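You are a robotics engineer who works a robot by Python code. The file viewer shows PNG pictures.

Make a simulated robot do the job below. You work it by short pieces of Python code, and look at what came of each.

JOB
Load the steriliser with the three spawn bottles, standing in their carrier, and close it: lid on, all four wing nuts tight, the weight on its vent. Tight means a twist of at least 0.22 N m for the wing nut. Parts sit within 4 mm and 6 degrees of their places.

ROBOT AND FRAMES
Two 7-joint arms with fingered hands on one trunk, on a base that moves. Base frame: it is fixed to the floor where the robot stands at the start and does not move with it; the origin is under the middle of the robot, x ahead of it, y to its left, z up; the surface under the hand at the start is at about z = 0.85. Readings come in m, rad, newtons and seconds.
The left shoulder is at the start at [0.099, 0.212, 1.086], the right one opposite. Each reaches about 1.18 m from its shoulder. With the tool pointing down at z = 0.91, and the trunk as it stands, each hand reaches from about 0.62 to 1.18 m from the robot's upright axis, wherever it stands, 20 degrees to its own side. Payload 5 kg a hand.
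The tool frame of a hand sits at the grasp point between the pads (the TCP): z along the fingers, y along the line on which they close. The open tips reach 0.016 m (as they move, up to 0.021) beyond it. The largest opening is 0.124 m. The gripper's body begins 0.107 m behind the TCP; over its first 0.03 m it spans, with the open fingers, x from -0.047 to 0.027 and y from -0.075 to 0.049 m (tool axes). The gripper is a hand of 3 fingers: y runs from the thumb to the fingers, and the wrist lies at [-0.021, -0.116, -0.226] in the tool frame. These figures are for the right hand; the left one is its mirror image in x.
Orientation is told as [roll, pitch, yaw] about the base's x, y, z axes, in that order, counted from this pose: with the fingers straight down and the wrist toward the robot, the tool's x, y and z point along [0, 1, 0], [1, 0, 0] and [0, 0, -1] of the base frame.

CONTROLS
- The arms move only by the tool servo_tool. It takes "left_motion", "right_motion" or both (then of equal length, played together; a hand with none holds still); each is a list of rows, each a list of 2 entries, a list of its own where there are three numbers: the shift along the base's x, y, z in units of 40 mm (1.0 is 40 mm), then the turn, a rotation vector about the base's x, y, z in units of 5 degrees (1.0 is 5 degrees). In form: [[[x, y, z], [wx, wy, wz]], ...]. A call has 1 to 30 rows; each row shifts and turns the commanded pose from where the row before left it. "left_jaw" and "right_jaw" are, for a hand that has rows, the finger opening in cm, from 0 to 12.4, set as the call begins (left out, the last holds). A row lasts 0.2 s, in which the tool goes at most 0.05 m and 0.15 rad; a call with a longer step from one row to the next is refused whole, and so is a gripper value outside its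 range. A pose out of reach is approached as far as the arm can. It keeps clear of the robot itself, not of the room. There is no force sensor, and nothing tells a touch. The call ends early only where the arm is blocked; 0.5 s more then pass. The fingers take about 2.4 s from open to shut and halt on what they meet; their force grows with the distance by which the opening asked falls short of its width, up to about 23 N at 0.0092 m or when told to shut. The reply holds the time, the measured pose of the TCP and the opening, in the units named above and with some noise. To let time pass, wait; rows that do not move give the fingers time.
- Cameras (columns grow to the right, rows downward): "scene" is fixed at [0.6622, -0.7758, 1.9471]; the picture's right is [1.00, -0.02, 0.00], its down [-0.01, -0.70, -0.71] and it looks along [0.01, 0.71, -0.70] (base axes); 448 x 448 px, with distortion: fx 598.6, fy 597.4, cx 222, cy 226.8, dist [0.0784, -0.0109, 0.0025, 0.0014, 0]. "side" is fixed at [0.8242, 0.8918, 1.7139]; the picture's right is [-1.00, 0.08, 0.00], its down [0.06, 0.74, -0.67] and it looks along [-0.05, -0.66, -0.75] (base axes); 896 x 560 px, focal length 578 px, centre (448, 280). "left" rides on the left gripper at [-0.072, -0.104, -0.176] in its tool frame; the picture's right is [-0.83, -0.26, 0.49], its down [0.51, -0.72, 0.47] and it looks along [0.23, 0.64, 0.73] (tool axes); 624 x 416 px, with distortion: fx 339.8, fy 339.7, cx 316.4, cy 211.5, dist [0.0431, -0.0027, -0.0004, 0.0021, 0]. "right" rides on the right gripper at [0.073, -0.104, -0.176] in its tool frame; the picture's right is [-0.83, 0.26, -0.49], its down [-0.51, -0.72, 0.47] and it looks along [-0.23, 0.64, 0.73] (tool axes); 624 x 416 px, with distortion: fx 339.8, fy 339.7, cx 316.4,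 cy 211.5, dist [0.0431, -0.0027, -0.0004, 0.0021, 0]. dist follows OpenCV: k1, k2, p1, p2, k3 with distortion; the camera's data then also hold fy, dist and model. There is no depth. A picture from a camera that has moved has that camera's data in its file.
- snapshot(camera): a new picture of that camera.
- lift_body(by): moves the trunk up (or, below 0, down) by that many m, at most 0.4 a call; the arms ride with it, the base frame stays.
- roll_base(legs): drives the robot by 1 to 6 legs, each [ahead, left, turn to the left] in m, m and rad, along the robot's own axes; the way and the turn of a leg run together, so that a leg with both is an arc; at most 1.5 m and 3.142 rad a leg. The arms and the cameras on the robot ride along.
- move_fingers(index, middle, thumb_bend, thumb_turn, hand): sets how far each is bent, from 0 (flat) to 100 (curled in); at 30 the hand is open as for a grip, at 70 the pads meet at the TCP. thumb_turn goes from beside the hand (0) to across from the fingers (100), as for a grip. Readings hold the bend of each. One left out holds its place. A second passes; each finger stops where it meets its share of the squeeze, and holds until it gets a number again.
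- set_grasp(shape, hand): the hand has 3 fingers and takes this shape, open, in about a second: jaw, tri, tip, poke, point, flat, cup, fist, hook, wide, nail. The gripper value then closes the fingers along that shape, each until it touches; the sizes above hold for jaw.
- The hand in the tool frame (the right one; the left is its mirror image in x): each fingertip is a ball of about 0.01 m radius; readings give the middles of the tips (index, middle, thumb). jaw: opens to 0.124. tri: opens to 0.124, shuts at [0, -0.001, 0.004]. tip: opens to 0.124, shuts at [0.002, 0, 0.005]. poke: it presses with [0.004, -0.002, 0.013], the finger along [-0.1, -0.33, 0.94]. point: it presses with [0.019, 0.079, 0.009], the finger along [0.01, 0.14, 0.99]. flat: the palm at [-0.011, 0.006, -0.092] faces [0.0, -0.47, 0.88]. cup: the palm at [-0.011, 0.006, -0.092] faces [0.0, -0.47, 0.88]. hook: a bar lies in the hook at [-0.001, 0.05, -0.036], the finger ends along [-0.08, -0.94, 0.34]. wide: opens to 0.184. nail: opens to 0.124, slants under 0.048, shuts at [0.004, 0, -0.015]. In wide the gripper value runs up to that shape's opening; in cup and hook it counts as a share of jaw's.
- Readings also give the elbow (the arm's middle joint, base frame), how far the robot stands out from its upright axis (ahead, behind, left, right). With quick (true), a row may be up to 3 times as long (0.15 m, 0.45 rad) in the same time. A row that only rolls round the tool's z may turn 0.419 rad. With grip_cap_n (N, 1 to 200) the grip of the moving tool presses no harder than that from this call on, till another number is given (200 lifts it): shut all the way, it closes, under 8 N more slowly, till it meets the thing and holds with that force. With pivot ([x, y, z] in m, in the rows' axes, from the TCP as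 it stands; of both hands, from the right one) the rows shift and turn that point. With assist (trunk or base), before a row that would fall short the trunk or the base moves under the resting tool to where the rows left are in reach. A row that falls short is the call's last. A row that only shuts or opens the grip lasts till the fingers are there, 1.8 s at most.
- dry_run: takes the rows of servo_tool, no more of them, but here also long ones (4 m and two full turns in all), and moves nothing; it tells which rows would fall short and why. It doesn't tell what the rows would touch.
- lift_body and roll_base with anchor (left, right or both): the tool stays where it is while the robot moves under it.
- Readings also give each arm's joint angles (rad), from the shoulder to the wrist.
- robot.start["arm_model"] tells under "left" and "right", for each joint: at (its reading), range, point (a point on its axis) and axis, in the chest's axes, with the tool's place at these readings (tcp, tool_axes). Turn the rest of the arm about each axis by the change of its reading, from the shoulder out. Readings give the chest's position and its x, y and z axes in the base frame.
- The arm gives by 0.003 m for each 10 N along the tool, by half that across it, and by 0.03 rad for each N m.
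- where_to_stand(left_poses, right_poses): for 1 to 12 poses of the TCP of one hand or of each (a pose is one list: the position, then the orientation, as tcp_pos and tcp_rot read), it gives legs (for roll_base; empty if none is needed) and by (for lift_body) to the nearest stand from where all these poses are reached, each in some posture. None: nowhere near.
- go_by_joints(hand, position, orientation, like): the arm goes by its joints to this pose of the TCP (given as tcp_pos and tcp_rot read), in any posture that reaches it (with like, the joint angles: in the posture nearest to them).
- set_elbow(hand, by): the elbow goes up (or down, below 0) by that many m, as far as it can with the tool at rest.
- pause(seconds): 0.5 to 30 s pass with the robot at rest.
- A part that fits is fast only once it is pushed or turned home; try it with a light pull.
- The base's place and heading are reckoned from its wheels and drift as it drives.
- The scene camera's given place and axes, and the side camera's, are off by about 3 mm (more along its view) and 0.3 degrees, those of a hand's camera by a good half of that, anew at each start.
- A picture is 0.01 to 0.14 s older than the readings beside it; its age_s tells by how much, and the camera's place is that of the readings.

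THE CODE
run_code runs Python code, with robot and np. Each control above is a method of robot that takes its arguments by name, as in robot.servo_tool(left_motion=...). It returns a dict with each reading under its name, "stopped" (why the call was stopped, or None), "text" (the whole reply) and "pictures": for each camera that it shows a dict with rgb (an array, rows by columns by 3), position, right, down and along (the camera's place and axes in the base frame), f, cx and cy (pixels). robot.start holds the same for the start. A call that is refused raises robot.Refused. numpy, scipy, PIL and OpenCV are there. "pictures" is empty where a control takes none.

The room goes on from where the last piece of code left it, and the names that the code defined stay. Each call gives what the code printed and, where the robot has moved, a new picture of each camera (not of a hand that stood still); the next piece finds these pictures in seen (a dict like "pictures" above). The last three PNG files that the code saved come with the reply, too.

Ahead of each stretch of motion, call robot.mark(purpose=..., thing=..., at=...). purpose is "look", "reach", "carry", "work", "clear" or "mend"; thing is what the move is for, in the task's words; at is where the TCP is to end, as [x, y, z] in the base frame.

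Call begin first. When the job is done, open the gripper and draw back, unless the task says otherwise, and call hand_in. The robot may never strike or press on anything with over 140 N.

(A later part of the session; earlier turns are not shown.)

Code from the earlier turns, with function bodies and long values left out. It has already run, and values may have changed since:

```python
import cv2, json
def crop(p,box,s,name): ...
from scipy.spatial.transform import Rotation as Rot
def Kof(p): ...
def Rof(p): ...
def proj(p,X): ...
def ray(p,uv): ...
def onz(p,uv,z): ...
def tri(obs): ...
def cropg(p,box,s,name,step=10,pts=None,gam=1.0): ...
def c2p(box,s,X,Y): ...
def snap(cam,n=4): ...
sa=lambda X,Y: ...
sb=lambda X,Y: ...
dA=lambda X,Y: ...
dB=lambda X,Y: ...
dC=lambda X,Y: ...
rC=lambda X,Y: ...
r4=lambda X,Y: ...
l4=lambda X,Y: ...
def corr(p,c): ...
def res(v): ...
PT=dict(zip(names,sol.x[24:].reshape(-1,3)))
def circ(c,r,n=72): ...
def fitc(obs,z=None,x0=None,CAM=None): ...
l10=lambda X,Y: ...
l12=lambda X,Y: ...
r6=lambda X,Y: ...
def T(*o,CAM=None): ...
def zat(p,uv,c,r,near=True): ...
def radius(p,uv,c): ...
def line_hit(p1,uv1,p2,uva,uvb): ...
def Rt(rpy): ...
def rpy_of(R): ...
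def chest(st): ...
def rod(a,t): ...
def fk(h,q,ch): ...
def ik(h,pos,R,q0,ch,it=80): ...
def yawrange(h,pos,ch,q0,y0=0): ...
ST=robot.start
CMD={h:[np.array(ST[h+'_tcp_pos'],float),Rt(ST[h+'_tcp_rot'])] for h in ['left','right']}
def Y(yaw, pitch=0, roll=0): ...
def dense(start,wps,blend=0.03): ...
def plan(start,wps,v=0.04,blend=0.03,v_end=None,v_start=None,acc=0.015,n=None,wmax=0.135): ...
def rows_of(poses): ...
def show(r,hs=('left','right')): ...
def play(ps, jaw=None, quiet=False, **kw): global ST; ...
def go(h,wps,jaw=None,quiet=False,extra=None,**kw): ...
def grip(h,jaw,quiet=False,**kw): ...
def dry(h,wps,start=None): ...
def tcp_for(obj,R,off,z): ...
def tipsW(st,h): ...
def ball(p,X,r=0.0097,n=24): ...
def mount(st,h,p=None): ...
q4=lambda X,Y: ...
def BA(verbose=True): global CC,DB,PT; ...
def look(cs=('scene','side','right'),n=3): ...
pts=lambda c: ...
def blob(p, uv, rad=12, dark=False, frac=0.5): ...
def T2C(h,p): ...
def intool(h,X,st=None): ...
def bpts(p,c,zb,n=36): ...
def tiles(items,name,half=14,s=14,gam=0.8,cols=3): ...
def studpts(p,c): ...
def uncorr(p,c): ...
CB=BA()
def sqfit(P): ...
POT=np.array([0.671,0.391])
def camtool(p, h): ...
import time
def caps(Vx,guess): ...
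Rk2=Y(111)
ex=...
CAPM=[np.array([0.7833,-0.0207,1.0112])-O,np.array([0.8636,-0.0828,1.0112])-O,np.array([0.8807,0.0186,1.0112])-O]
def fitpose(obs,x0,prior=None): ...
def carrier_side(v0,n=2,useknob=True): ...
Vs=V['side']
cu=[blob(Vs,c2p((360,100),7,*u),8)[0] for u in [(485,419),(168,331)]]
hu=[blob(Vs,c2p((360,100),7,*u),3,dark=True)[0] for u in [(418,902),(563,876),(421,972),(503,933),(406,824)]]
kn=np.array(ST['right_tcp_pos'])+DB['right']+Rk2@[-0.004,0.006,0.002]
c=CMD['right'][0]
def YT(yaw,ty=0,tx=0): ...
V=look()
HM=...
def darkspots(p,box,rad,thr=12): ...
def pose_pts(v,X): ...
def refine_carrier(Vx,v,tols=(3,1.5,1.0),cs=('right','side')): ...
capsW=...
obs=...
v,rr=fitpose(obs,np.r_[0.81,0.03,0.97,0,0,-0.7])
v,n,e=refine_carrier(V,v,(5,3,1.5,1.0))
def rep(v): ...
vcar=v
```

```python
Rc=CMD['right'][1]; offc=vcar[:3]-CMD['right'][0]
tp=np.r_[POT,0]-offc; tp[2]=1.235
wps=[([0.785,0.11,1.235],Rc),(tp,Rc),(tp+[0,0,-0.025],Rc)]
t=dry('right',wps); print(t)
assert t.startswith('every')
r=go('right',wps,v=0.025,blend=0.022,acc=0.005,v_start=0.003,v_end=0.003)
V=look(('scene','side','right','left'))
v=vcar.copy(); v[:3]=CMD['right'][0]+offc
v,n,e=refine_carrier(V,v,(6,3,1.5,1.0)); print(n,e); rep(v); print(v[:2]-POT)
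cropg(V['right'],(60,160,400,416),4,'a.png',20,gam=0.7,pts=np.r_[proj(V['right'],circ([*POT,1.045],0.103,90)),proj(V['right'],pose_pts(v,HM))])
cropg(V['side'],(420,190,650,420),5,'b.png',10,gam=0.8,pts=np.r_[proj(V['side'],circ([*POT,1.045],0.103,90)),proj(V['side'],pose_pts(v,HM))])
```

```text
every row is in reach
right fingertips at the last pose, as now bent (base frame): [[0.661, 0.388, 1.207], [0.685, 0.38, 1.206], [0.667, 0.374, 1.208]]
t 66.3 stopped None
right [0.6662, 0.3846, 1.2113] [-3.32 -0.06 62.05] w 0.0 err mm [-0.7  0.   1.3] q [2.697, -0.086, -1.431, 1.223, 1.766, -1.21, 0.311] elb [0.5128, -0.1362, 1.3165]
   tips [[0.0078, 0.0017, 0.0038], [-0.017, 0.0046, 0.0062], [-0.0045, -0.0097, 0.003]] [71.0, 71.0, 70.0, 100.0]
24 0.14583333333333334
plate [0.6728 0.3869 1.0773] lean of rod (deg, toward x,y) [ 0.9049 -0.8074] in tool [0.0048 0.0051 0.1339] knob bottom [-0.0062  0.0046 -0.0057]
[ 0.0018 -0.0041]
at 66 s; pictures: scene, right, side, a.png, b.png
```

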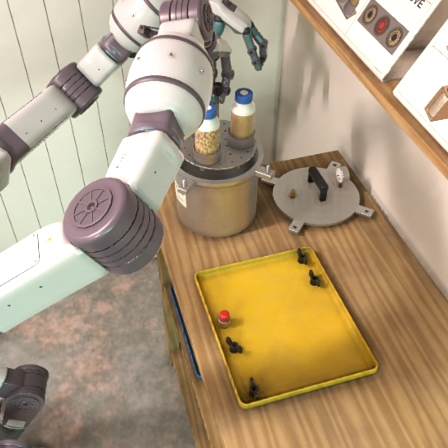

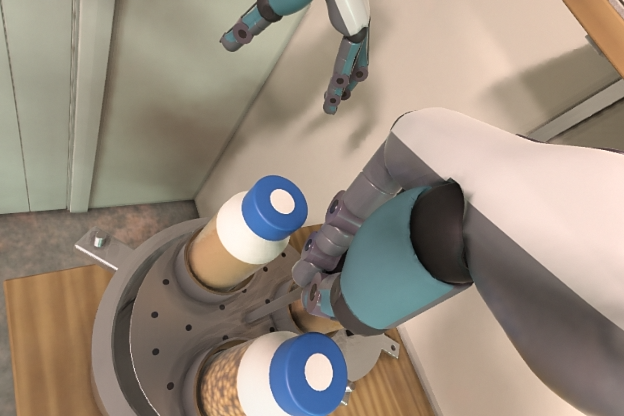

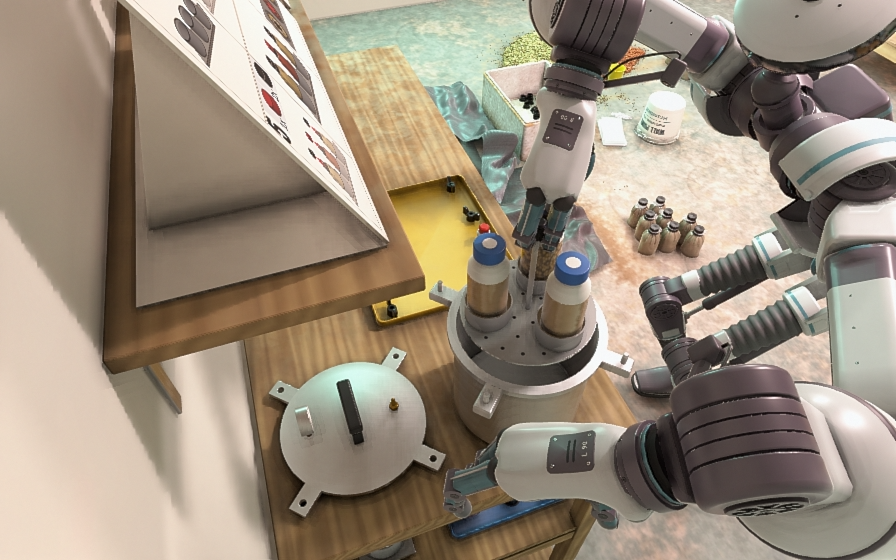

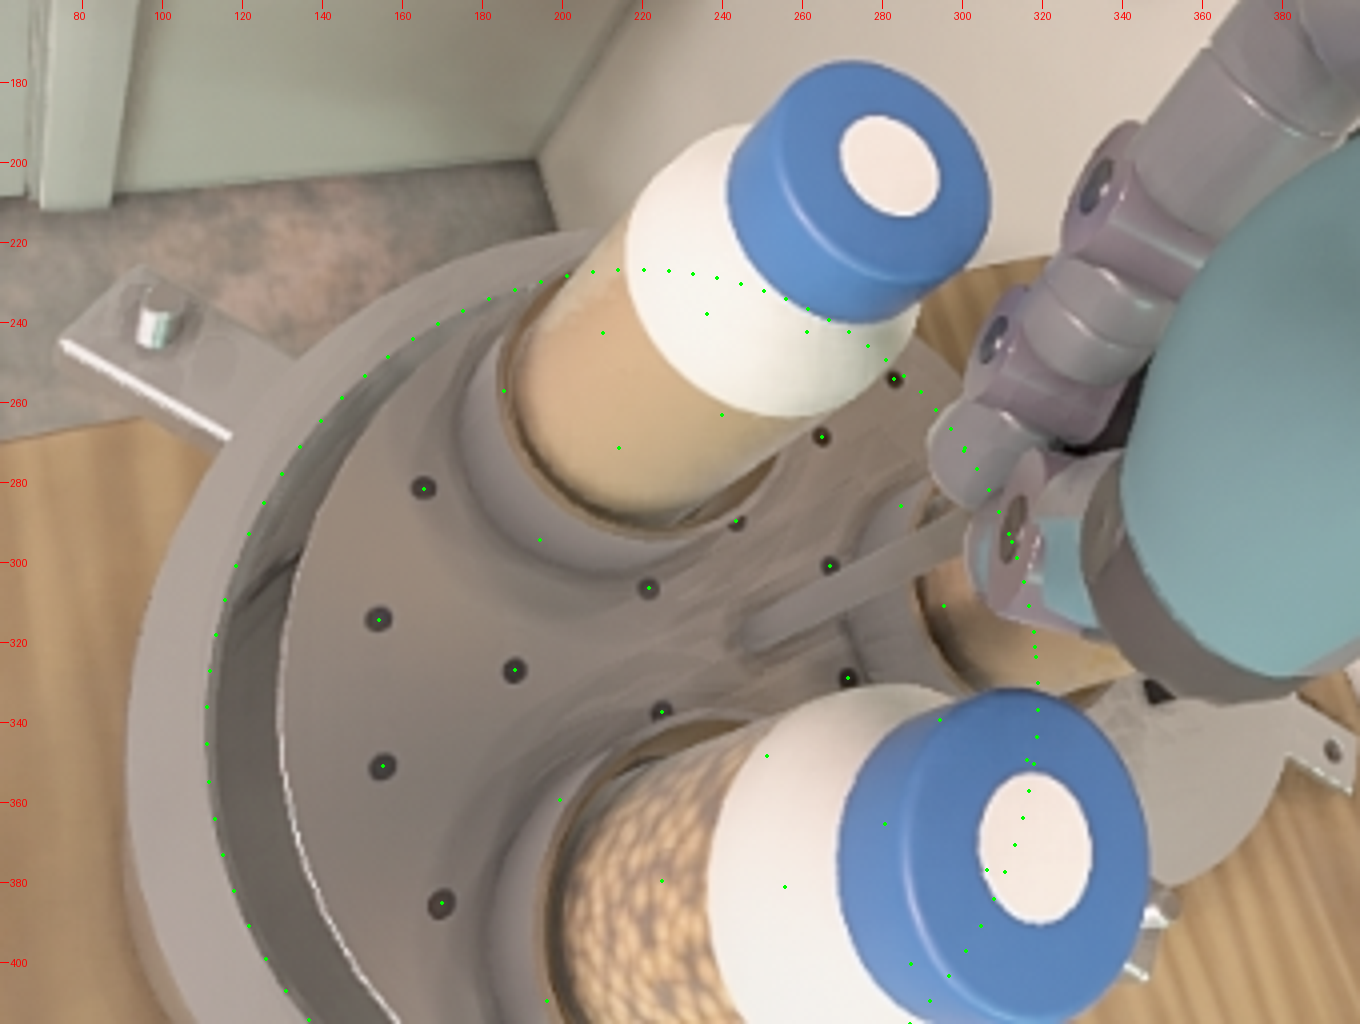

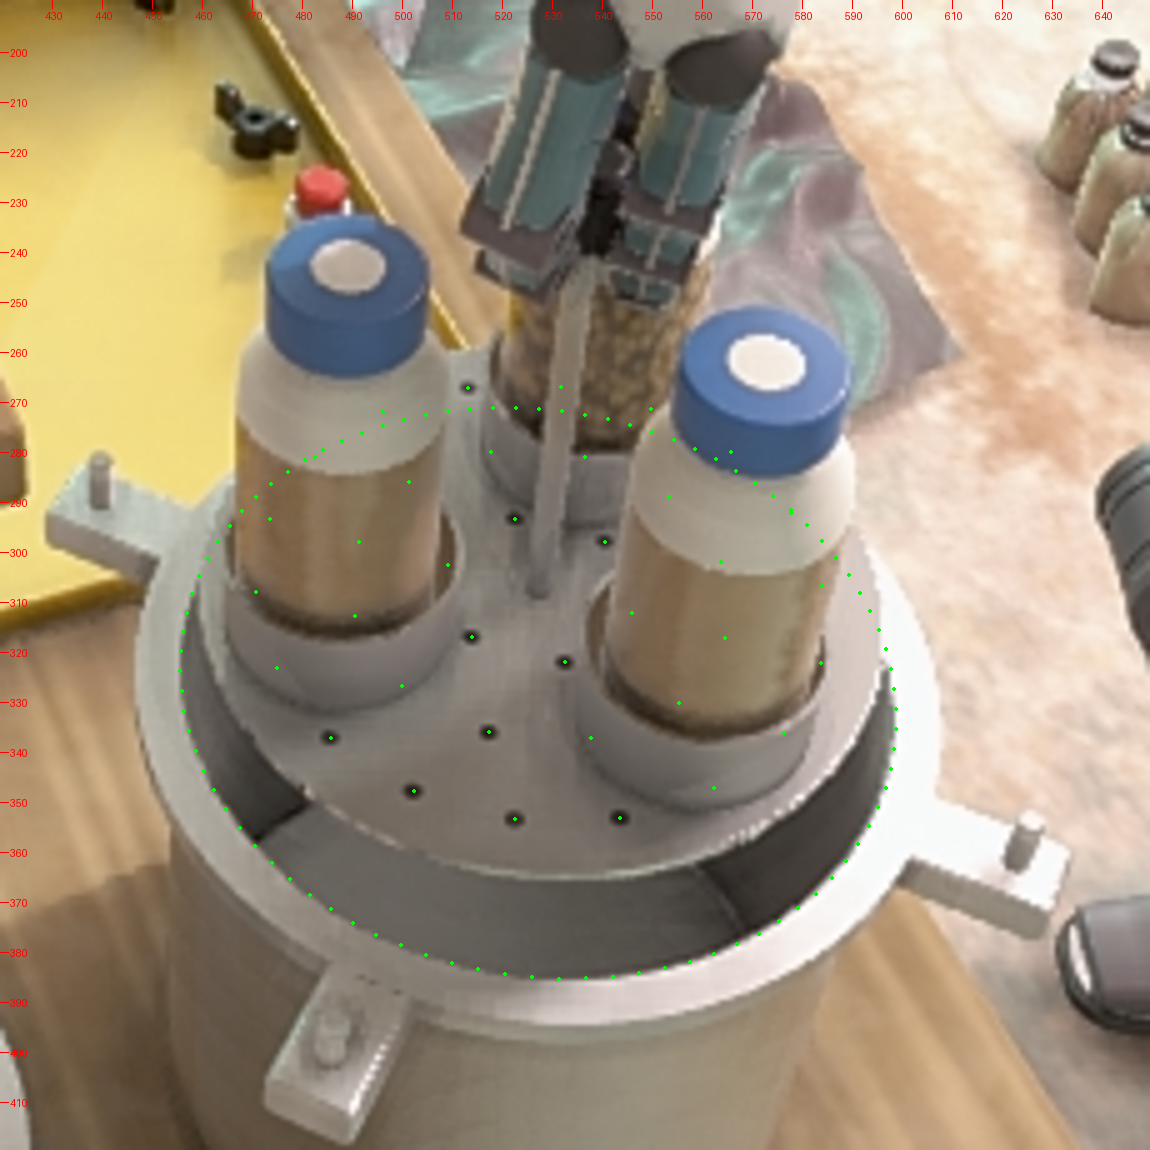

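```python
vs=[]
for i in range(3):
    Vx=look(('right','side'),1); v,n,e=refine_carrier(Vx,v,(4,2,1.0)); vs.append(v[:3].copy()); print(v[:3],n); time.sleep(0.15)
m=np.mean(vs,0); c=CMD['right'][0].copy(); dxy=np.r_[POT-m[:2],0]; print(dxy)
assert np.ptp(np.array(vs),axis=0).max()<0.004
r=go('right',[(c+dxy+[0,0,-0.012],Rc),(c+dxy+[0,0,-0.185],Rc)],v=0.016,blend=0.008,acc=0.004,v_start=0.003,v_end=0.003)
V=look(('scene','side','right'))
v2=v.copy(); v2[:3]+=dxy+[0,0,-0.185]
v2,n,e=refine_carrier(V,v2,(6,3,1.5,1.0)); print(n,e); rep(v2); print(v2[:2]-POT)
cropg(V['right'],(60,160,400,416),4,'a.png',20,gam=0.6,pts=proj(V['right'],pose_pts(v2,HM)))
```

```text
[0.6729 0.387  1.0772] 23
[0.6728 0.3869 1.0774] 24
[0.6728 0.387  1.0774] 23
[-0.0018  0.004   0.    ]
t 69.9 stopped None
right [0.6637, 0.3882, 1.0253] [-3.27  0.06 61.99] w 0.0 err mm [-1.4 -0.4  0.3] q [2.546, -0.042, -1.6, 1.459, 1.573, -1.004, 0.496] elb [0.5488, -0.1569, 1.2423]
   tips [[0.0078, 0.0017, 0.0038], [-0.0163, 0.005, 0.0075], [-0.0023, -0.009, 0.0031]] [71.0, 70.0, 70.0, 100.0]
5 0.26
plate [0.6716 0.3944 0.893 ] lean of rod (deg, toward x,y) [ 5.9118 -0.4687] in tool [0.0052 0.0094 0.1322] knob bottom [-0.016   0.0151 -0.0061]
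[0.0006 0.0034]
at 70 s; pictures: scene, right, side, a.png
```

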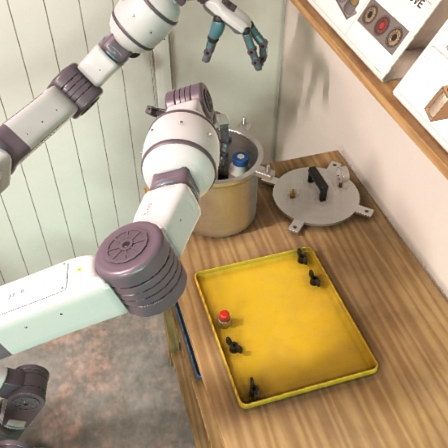

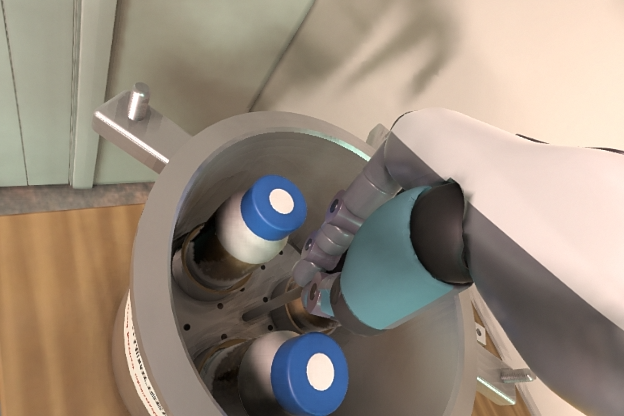

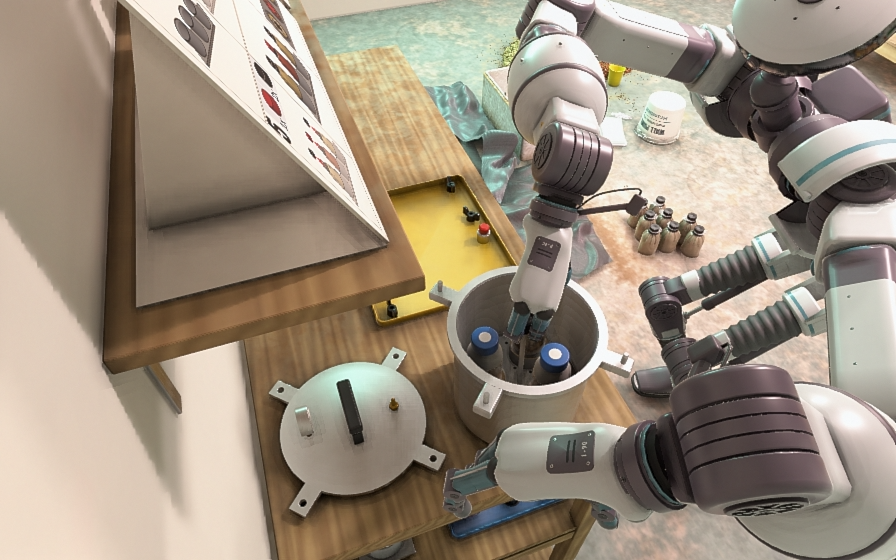

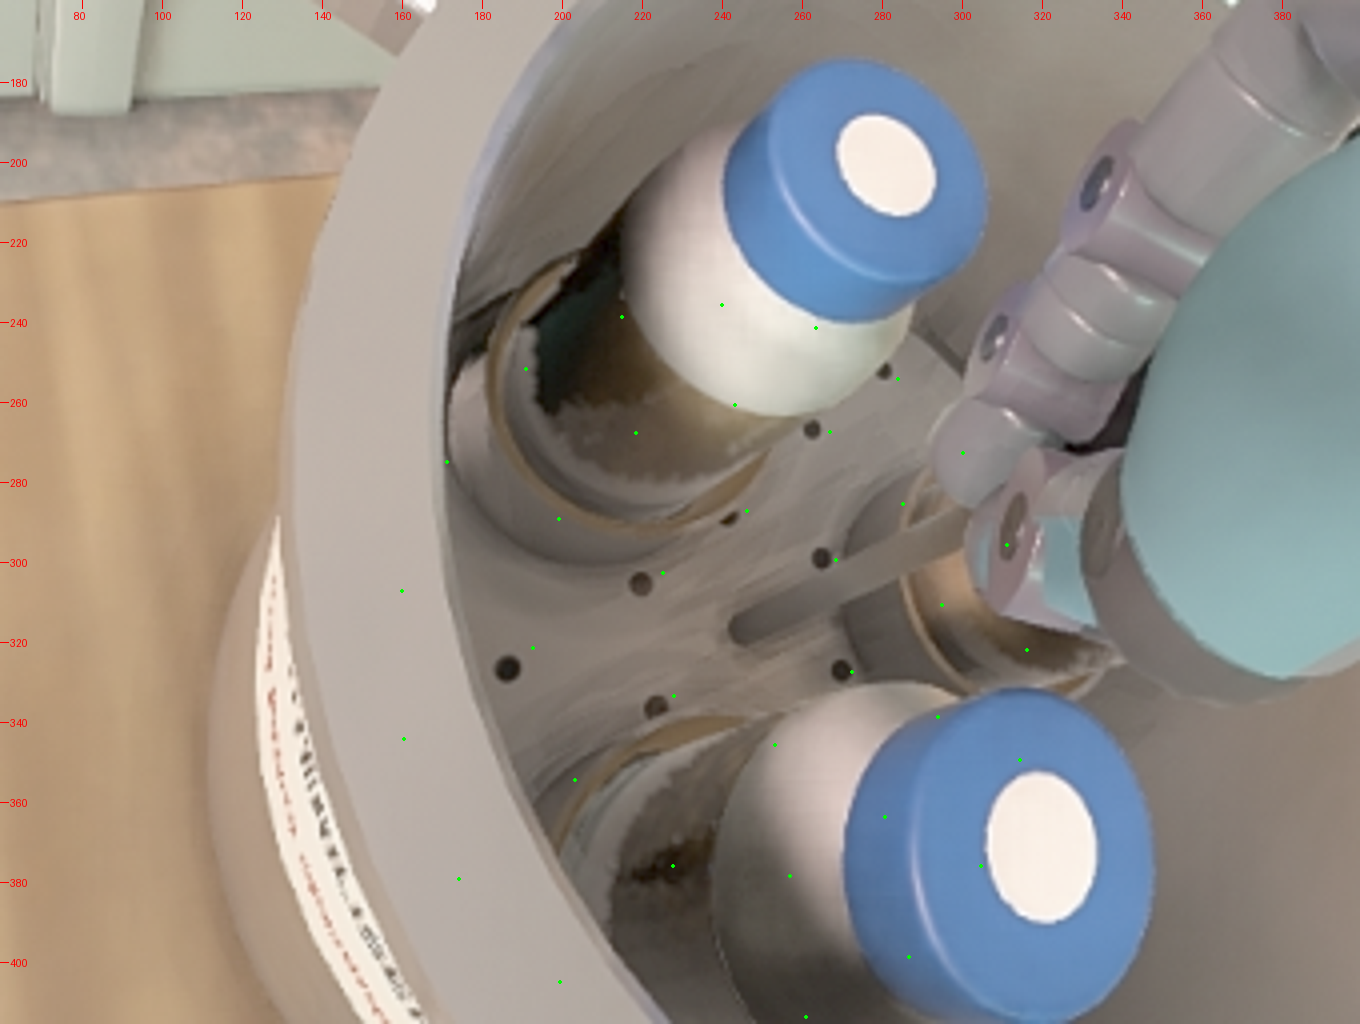

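```python
v2=v.copy(); v2[:3]+=dxy+[0,0,-0.185]
def fit_in_pot(V,v2,tols=(5,2,1.2)):
    for tol in tols:
        p=V['right']; uv=proj(p,pose_pts(v2,HM)); ds=darkspots(p,(uv[:,0].min()-8,uv[:,1].min()-8,uv[:,0].max()+8,uv[:,1].max()+8),2.5,14)
        obs=[]
        for X,u in zip(HM,uv):
            dd=np.hypot(*(ds-u).T); j=dd.argmin()
            if dd[j]<tol and tuple(np.round(X,4)) in VIS: obs.append((p,X,ds[j]))
        for c_,ids,rad in (('right',(0,1),22),('side',(0,2),9)):
            for i in ids:
                u=proj(V[c_],pose_pts(v2,CAPL[i]))[0]; obs.append((V[c_],CAPL[i],blob(V[c_],u,rad)[0]))
        v2,rr=fitpose(obs,v2)
    return v2,len(obs),rr
# caps in the carrier's frame, from the last good look
CAPL=[]
for i in range(3):
    o=[(Vx[c_],blob(Vx[c_],proj(Vx[c_],pose_pts(v,CAPM[i]))[0],rad)[0]) for c_,rad,ids in (('right',22,(0,1)),('side',10,(0,2))) if i in ids]
    Xw=pose_pts(v,CAPM[i]); Xw=tri(o)[0] if len(o)>1 else onz(o[0][0],o[0][1],Xw[2])
    CAPL.append(Rot.from_rotvec(v[3:]).inv().apply(Xw-v[:3]))
print(np.array(CAPL)-CAPM)
uv=proj(V['right'],pose_pts(v2,HM)); seenh=np.array([c2p((60,160),4,*u) for u in [(508,669),(640,584),(656,707),(822,558),(812,429),(841,670)]])
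VIS={tuple(np.round(HM[np.hypot(*(uv-s).T).argmin()],4)) for s in seenh}
v2,n,rr=fit_in_pot(V,v2); print(n,rr); rep(v2); print(v2[:2]-POT)
```

```text
[[ 0.0005  0.0017  0.0019]
 [ 0.0023  0.0023  0.    ]
 [-0.0004  0.0001 -0.    ]]
10 [ 0.3 -0.3  0.2  0.2 -0.1 -0.2 -0.1  0.5  0.1  0.  -0.3 -0.2  0.1 -0.2  0.2  0.5  0.2  0.8  0.2  0.3]
plate [0.6681 0.3937 0.8919] lean of rod (deg, toward x,y) [ 1.5536 -1.0643] in tool [0.0081 0.0072 0.1331] knob bottom [-0.0045  0.0066 -0.0063]
[-0.0029  0.0027]
at 70 s; pictures: none, as the robot has not moved
```

```python
c=CMD['right'][0].copy()
r=go('right',[(c+[0.0025,-0.0022,-0.005],Rc),(c+[0.002,-0.002,-0.0155],Rc)],v=0.004,blend=0.002,v_start=0.003,v_end=0.002)
V=look(('side','right'))
v3=v2.copy(); v3[:3]=[*POT,0.879]
v3,n,rr=fit_in_pot(V,v3); print(n,rr); rep(v3); print(v3[:2]-POT)
```

```text
t 71.2 stopped None
right [0.6656, 0.3873, 1.0105] [-3.27  0.06 61.99] w 0.0 err mm [-1.5  0.7  1. ] q [2.536, -0.038, -1.623, 1.468, 1.562, -0.981, 0.503] elb [0.5482, -0.1571, 1.2356]
   tips [[0.0078, 0.0017, 0.0038], [-0.0169, 0.0052, 0.0072], [-0.0023, -0.009, 0.0031]] [71.0, 70.0, 70.0, 100.0]
10 [ 0.3 -0.1  0.2  0.2 -0.3 -0.6  0.2  0.5  0.1  0.2 -0.3 -0.3  0.  -0.   0.1  0.2  0.1  0.3  0.1  0.4]
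plate [0.6728 0.3896 0.8762] lean of rod (deg, toward x,y) [ 0.8922 -0.5271] in tool [0.0041 0.0057 0.1342] knob bottom [-0.0064  0.0054 -0.0054]
[ 0.0018 -0.0014]
at 71 s; pictures: scene, right, side
```

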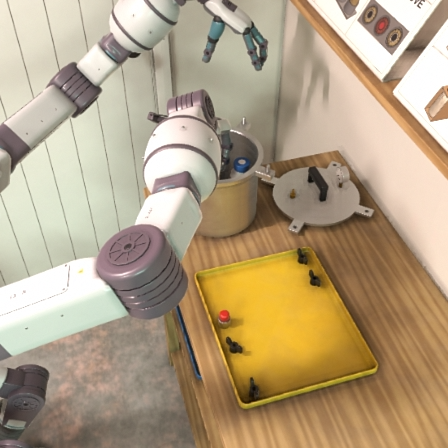

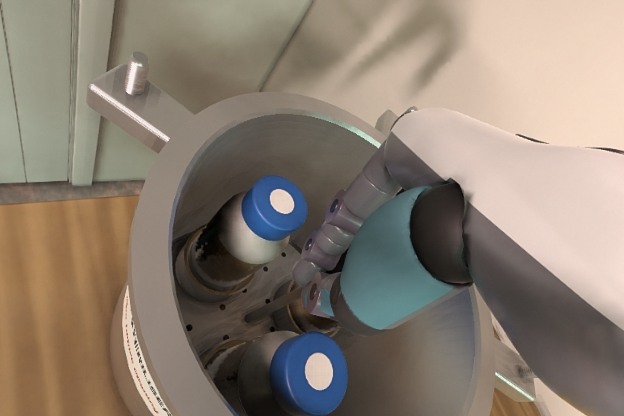

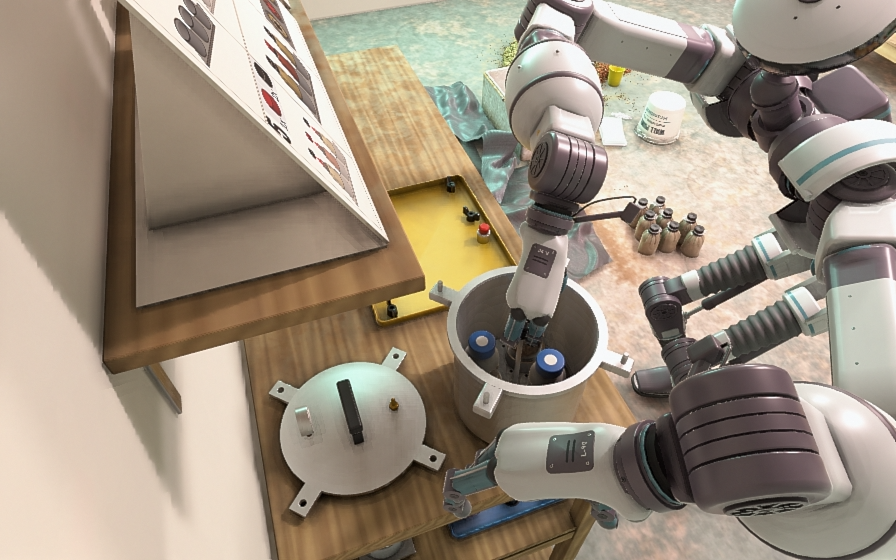

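```python
c=CMD['right'][0].copy()
r=go('right',[(c+[-0.0005,0.0004,-0.004],Rc)],v=0.002,v_start=0.002,v_end=0.002)
V=look(('side','right'))
v3,n,rr=fit_in_pot(V,v3); print(n,rr); rep(v3); print(v3[:2]-POT)
```

```text
t 72.2 stopped None
right [0.6641, 0.3876, 1.008] [-3.44 -0.06 61.99] w 0.0 err mm [-2.5  0.6  2.5] q [2.532, -0.038, -1.627, 1.471, 1.555, -0.977, 0.506] elb [0.5506, -0.158, 1.2389]
   tips [[0.0078, 0.0017, 0.0038], [-0.0171, 0.0051, 0.0056], [-0.0023, -0.009, 0.0031]] [71.0, 70.0, 70.0, 100.0]
9 [ 0.2 -0.   0.3  0.3 -0.3 -1.  -0.   0.8 -0.1 -0.   0.  -0.2  0.1  0.3  0.1  0.4 -0.   0.3]
plate [0.6757 0.3896 0.8756] lean of rod (deg, toward x,y) [-0.4704 -0.0498] in tool [0.0004 0.0072 0.1325] knob bottom [-0.0071  0.0067 -0.0073]
[ 0.0047 -0.0014]
at 72 s; pictures: scene, side
```

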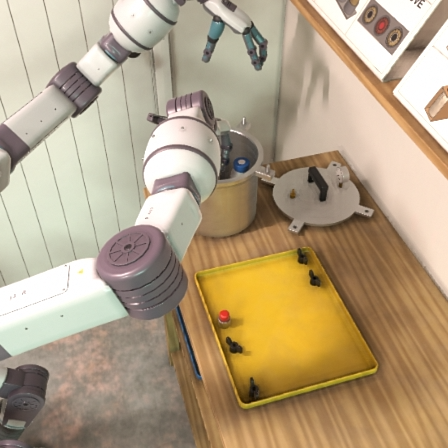

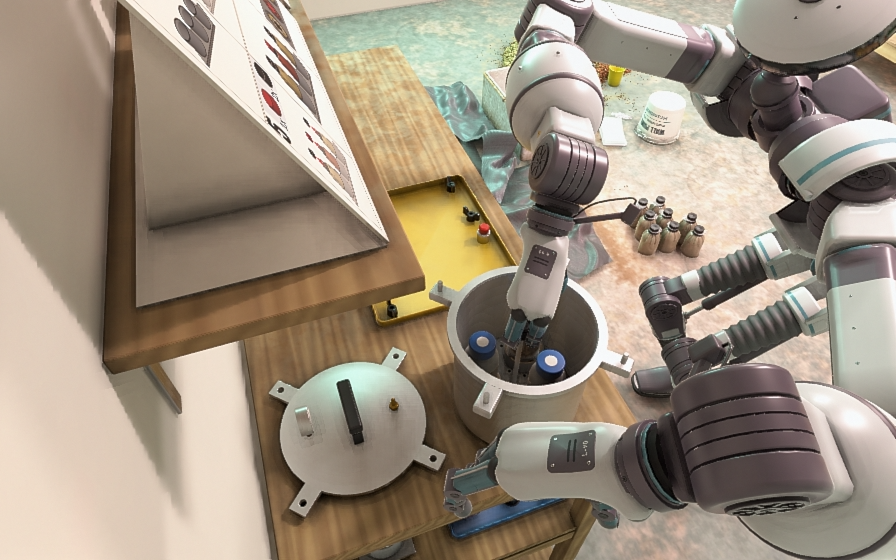

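```python
c=CMD['right'][0].copy()
robot.mark(purpose='carry',thing='carrier',at=(c+[-0.004,0.0012,0]).tolist())
r=play({'right':[CMD['right'],(c+[-0.001,0.0003,0.0025],Rc),(c+[-0.003,0.001,0.0035],Rc),(c+[-0.004,0.0012,0.002],Rc),(c+[-0.004,0.0012,0],Rc)]})
V=look(('side','right'))
v3[:2]=POT
v3,n,rr=fit_in_pot(V,v3); print(n,rr); rep(v3); print(v3[:2]-POT)
cropg(V['right'],(100,60,500,416),3,'a.png',20,gam=0.6,pts=np.r_[proj(V['right'],pose_pts(v3,HM)),proj(V['right'],circ([*POT,1.045],0.103,90))])
```

```text
t 73.3 stopped None
right [0.6621, 0.3875, 1.009] [-3.27  0.   61.99] w 0.0 err mm [-0.5 -0.7  3.5] q [2.534, -0.04, -1.623, 1.478, 1.55, -0.981, 0.517] elb [0.5506, -0.158, 1.2389]
   tips [[0.0087, 0.001, 0.004], [-0.0168, 0.004, 0.0054], [-0.0023, -0.009, 0.0031]] [71.0, 71.0, 70.0, 100.0]
8 [ 0.1  0.1  0.4  0.  -0.3  0.6 -0.2 -0.7 -0.2 -0.6 -0.1  0.4 -0.5  0.3 -0.5  0.1]
plate [0.6727 0.3911 0.8761] lean of rod (deg, toward x,y) [-0.5399 -0.2782] in tool [0.0016 0.0083 0.133 ] knob bottom [-0.0055  0.0071 -0.0068]
[0.0017 0.0001]
at 73 s; pictures: scene, right, side, a.png
```

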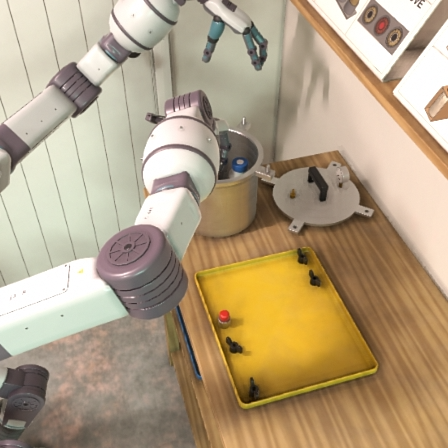

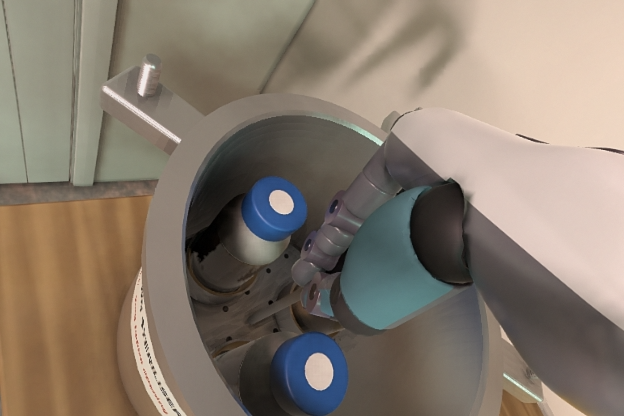

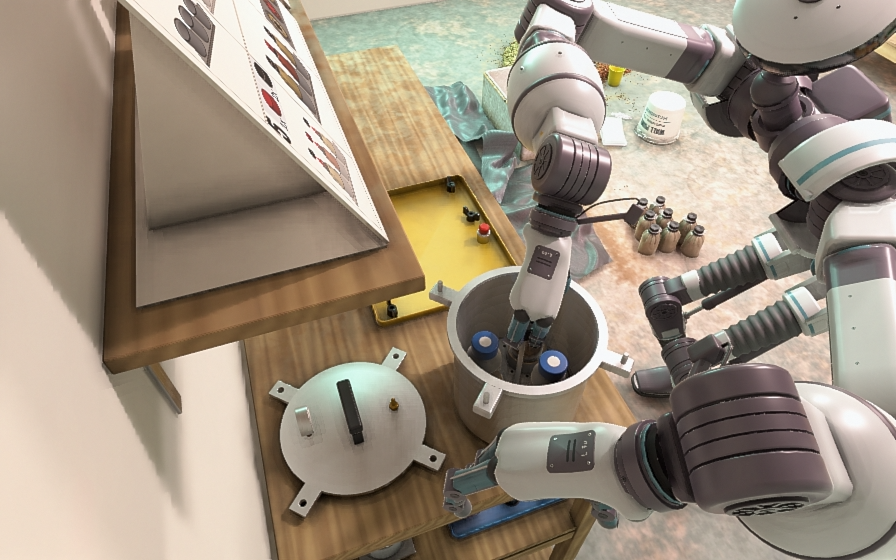

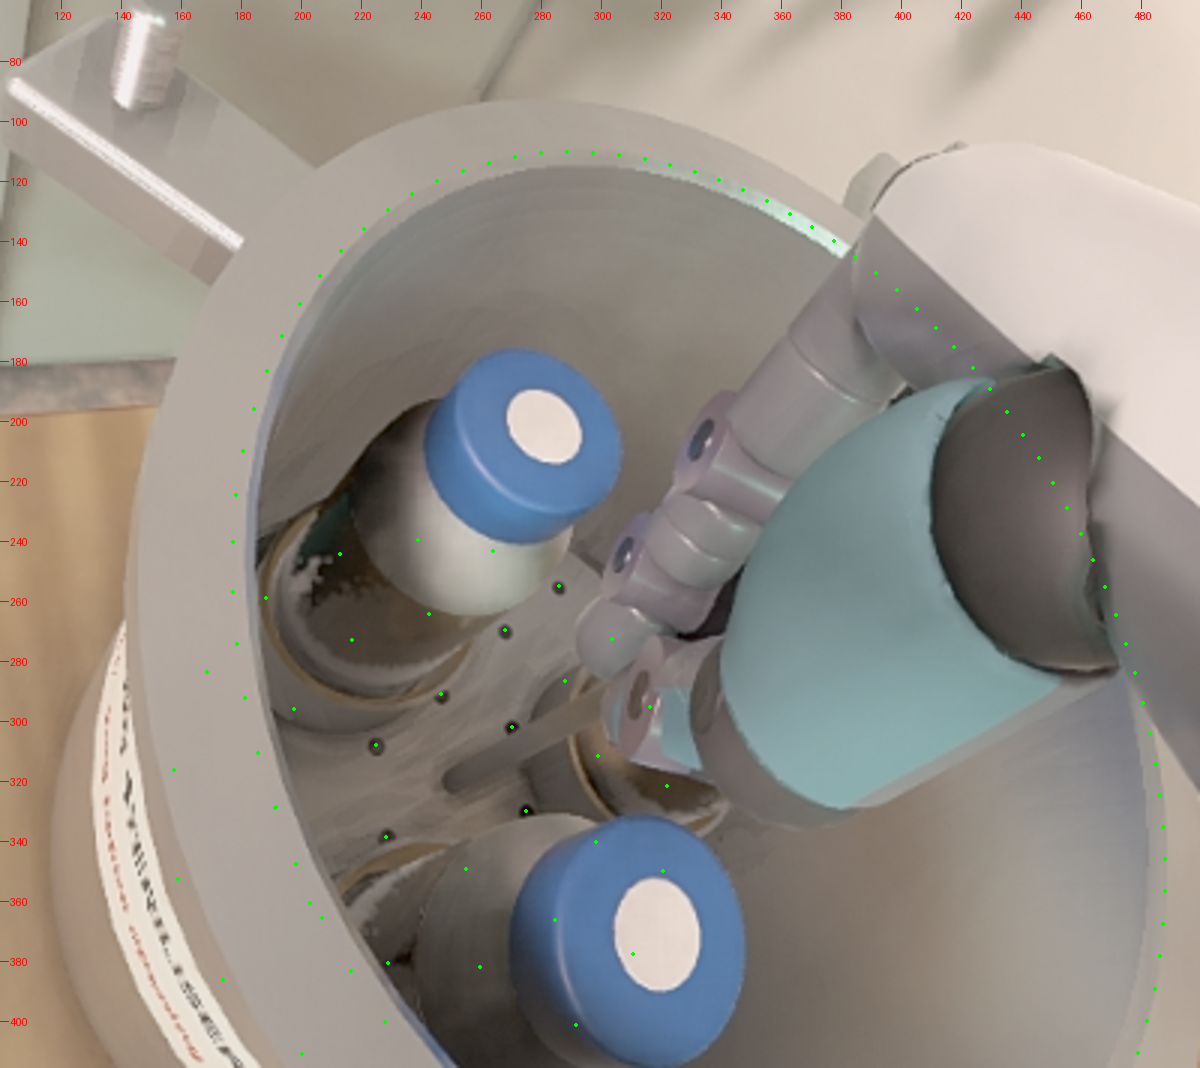

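```python
c=CMD['right'][0].copy(); sh=Rc@[-0.002,0.0065,0]; sh[2]=0
W=np.array([0.745,0.10,1.12]); RW=Y(58)
robot.mark(purpose='clear',thing='carrier',at=W.tolist())
r=play({'right':[CMD['right']]*3+[(c+sh*0.4,Rc),(c+sh,Rc),(c+sh,Rc)]},{'right':3.3})
assert ST['right_gripper_width']>0.029
r=go('right',[(c+sh+[0,0,0.125],Rc),(W+[-0.02,0.08,0.015],RW),(W,RW)],v=0.035,blend=0.035,acc=0.008)
V=look(('scene','side','right','left'))
cropg(V['side'],(420,240,650,430),6,'a.png',10,gam=0.6,pts=np.r_[proj(V['side'],circ([*POT,1.0365],0.0085,12))]+0)
print(onz(V['side'],blob(V['side'],proj(V['side'],pose_pts(v3,CAPL[0]))[0],9)[0],1.012),pose_pts(v3,CAPL[0]))
```

```text
t 76.4 stopped None
right [0.6673, 0.3935, 1.0059] [-3.44 -0.17 61.94] w 0.0363 err mm [-0.1  0.5  0.4] q [2.525, -0.051, -1.623, 1.454, 1.55, -0.981, 0.503] elb [0.5513, -0.1516, 1.2339]
   tips [[0.009, 0.0264, 0.004], [-0.0146, 0.0256, 0.0047], [0.0002, -0.0314, 0.0026]] [59.0, 59.0, 57.0, 100.0]
t 80.3 stopped None
right [0.7438, 0.0994, 1.1202] [-0.23  0.23 58.1 ] w 0.0339 err mm [-1.2 -0.6  0.2] q [2.538, 0.469, -1.478, 1.621, 1.768, -1.164, 0.199] elb [0.5131, -0.396, 1.2393]
   tips [[0.009, 0.0264, 0.004], [-0.0146, 0.0256, 0.0047], [-0.0005, -0.0269, 0.0026]] [59.0, 59.0, 59.0, 100.0]
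[0.6363 0.4362 1.012 ] [0.6375 0.4378 1.0138]
at 80 s; pictures: scene, right, side, a.png
```

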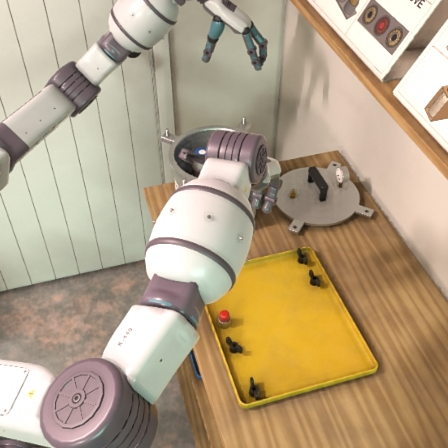

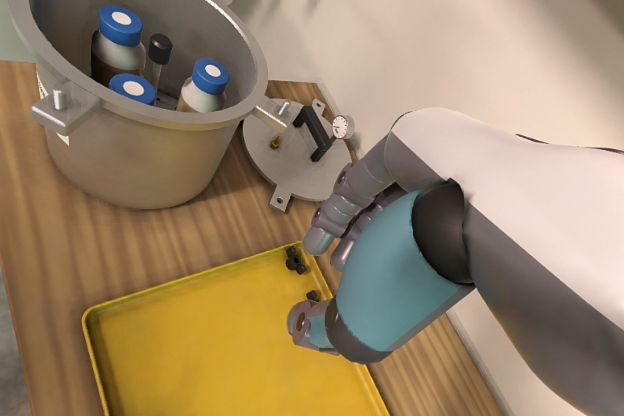

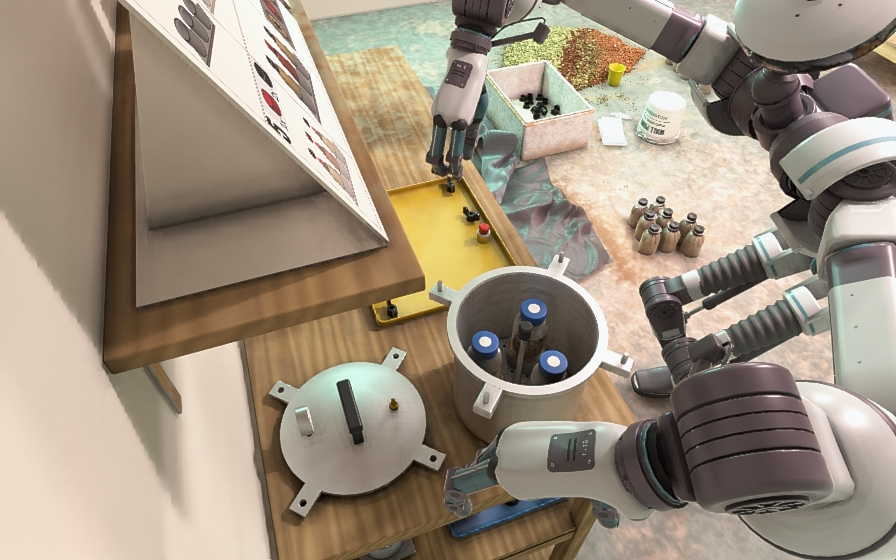

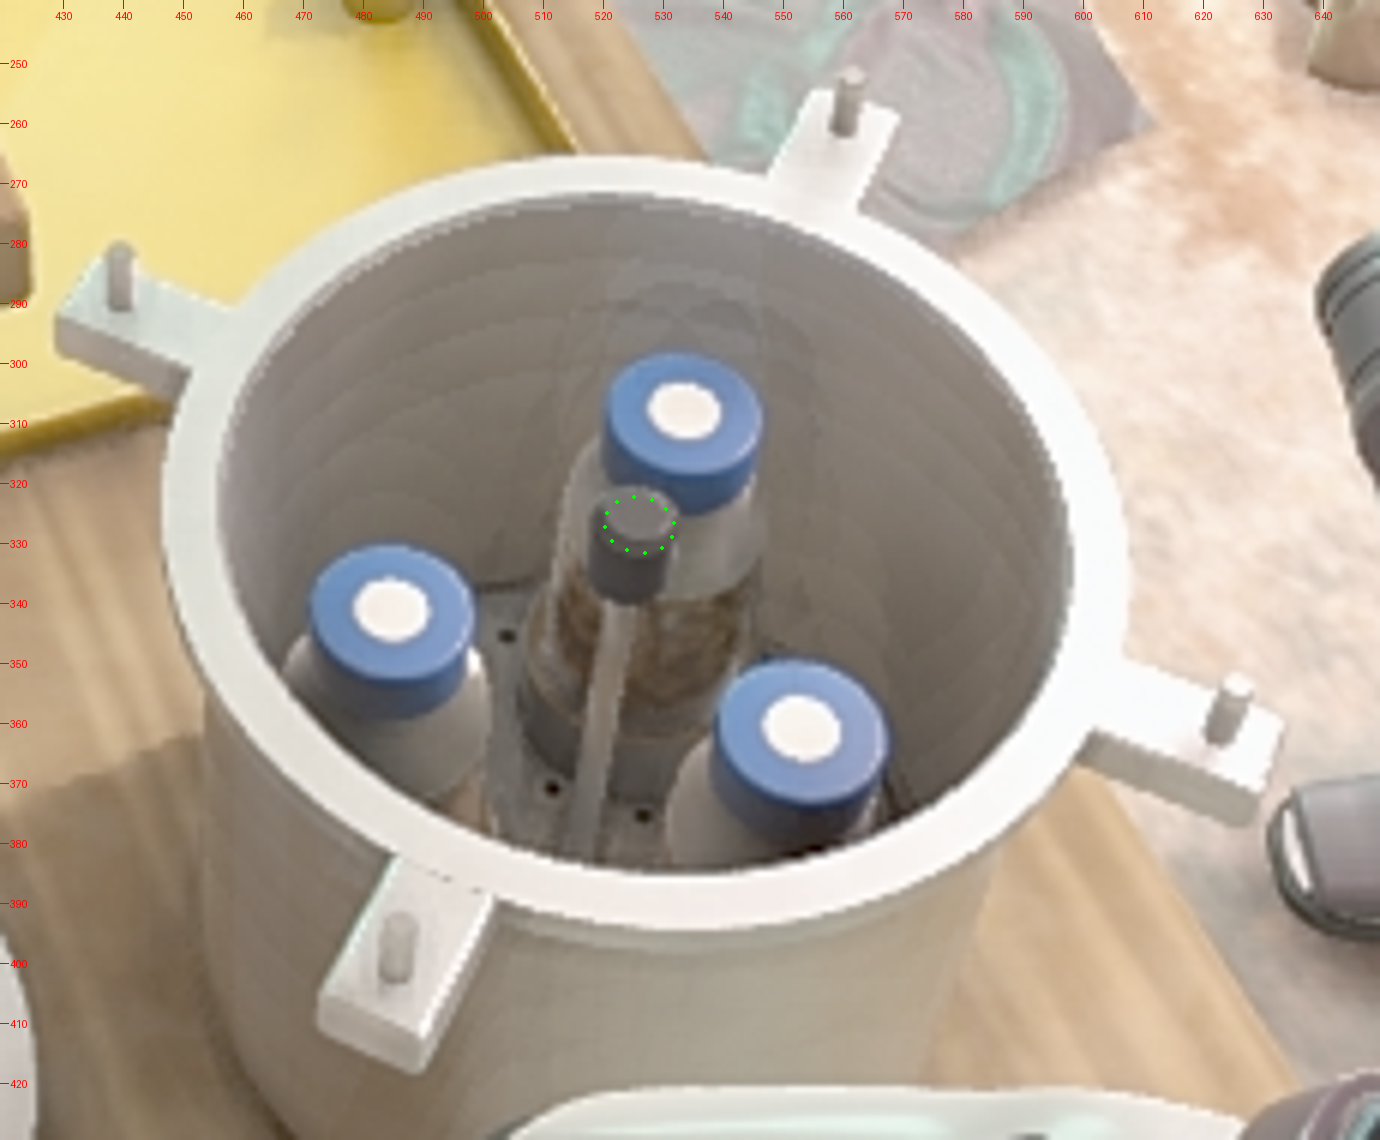

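```python
def spheres(h,q,ch):
    p,R,pts,axs=fk(h,q,ch); sx=1 if h=='right' else -1
    S=[]; W_=pts[5]; E=pts[3]; Sh=pts[1]; f=(pts[4]-W_); f/=np.linalg.norm(f)
    for t,r_ in ((0.05,0.045),(0.11,0.068),(0.15,0.074),(0.19,0.068),(0.25,0.045),(0.3,0.04),(0.36,0.04)): S.append((W_+f*t,r_,'fore'))
    for s_ in (-0.015,0.015): S.append((W_+axs[5]*s_,0.048,'wrist')); S.append((E+axs[3]*s_,0.06,'elbow'))
    for t in np.linspace(0.2,0.85,5): S.append((Sh+(E-Sh)*t,0.048,'upper'))
    for X,r_ in (([-0.021,-0.083,-0.182],0.036),([-0.015,-0.055,-0.15],0.034),([-0.008,-0.02,-0.13],0.032),([-0.005,0.02,-0.10],0.028),([0,-0.045,-0.085],0.022),([0.073,-0.104,-0.176],0.017)):
        S.append((p+R@(np.array(X)*[sx,1,1]),r_,'hand'))
    return S
def drawS(p,S): return np.concatenate([ball(p,s[0],s[1],40) for s in S if (s[0]-p['position'])@p['along']>0.2])
S_=spheres('left',ST['left_joint angles'],chest(ST))+spheres('right',ST['right_joint angles'],chest(ST))
cropg(V['scene'],(0,0,448,448),3,'a.png',0,pts=drawS(V['scene'],S_))
S_=spheres('left',robot.start['left_joint angles'],chest(robot.start))
cropg(CB['side'],(400,50,896,520),2,'b.png',0,pts=drawS(CB['side'],S_))
bxr=tiles([(V['right'],[*PT['stA_top'][:2],1.053],studpts(V['right'],PT['stA_top'][:2])),(V['right'],[*PT['stD_top'][:2],1.053],studpts(V['right'],PT['stD_top'][:2])),(V['right'],[*POT,1.0365],proj(V['right'],circ([*POT,1.0365],0.0085,12)))],'c.png',22,10,1.0,3)
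```

```text
at 80 s; pictures: a.png, b.png, c.png
```

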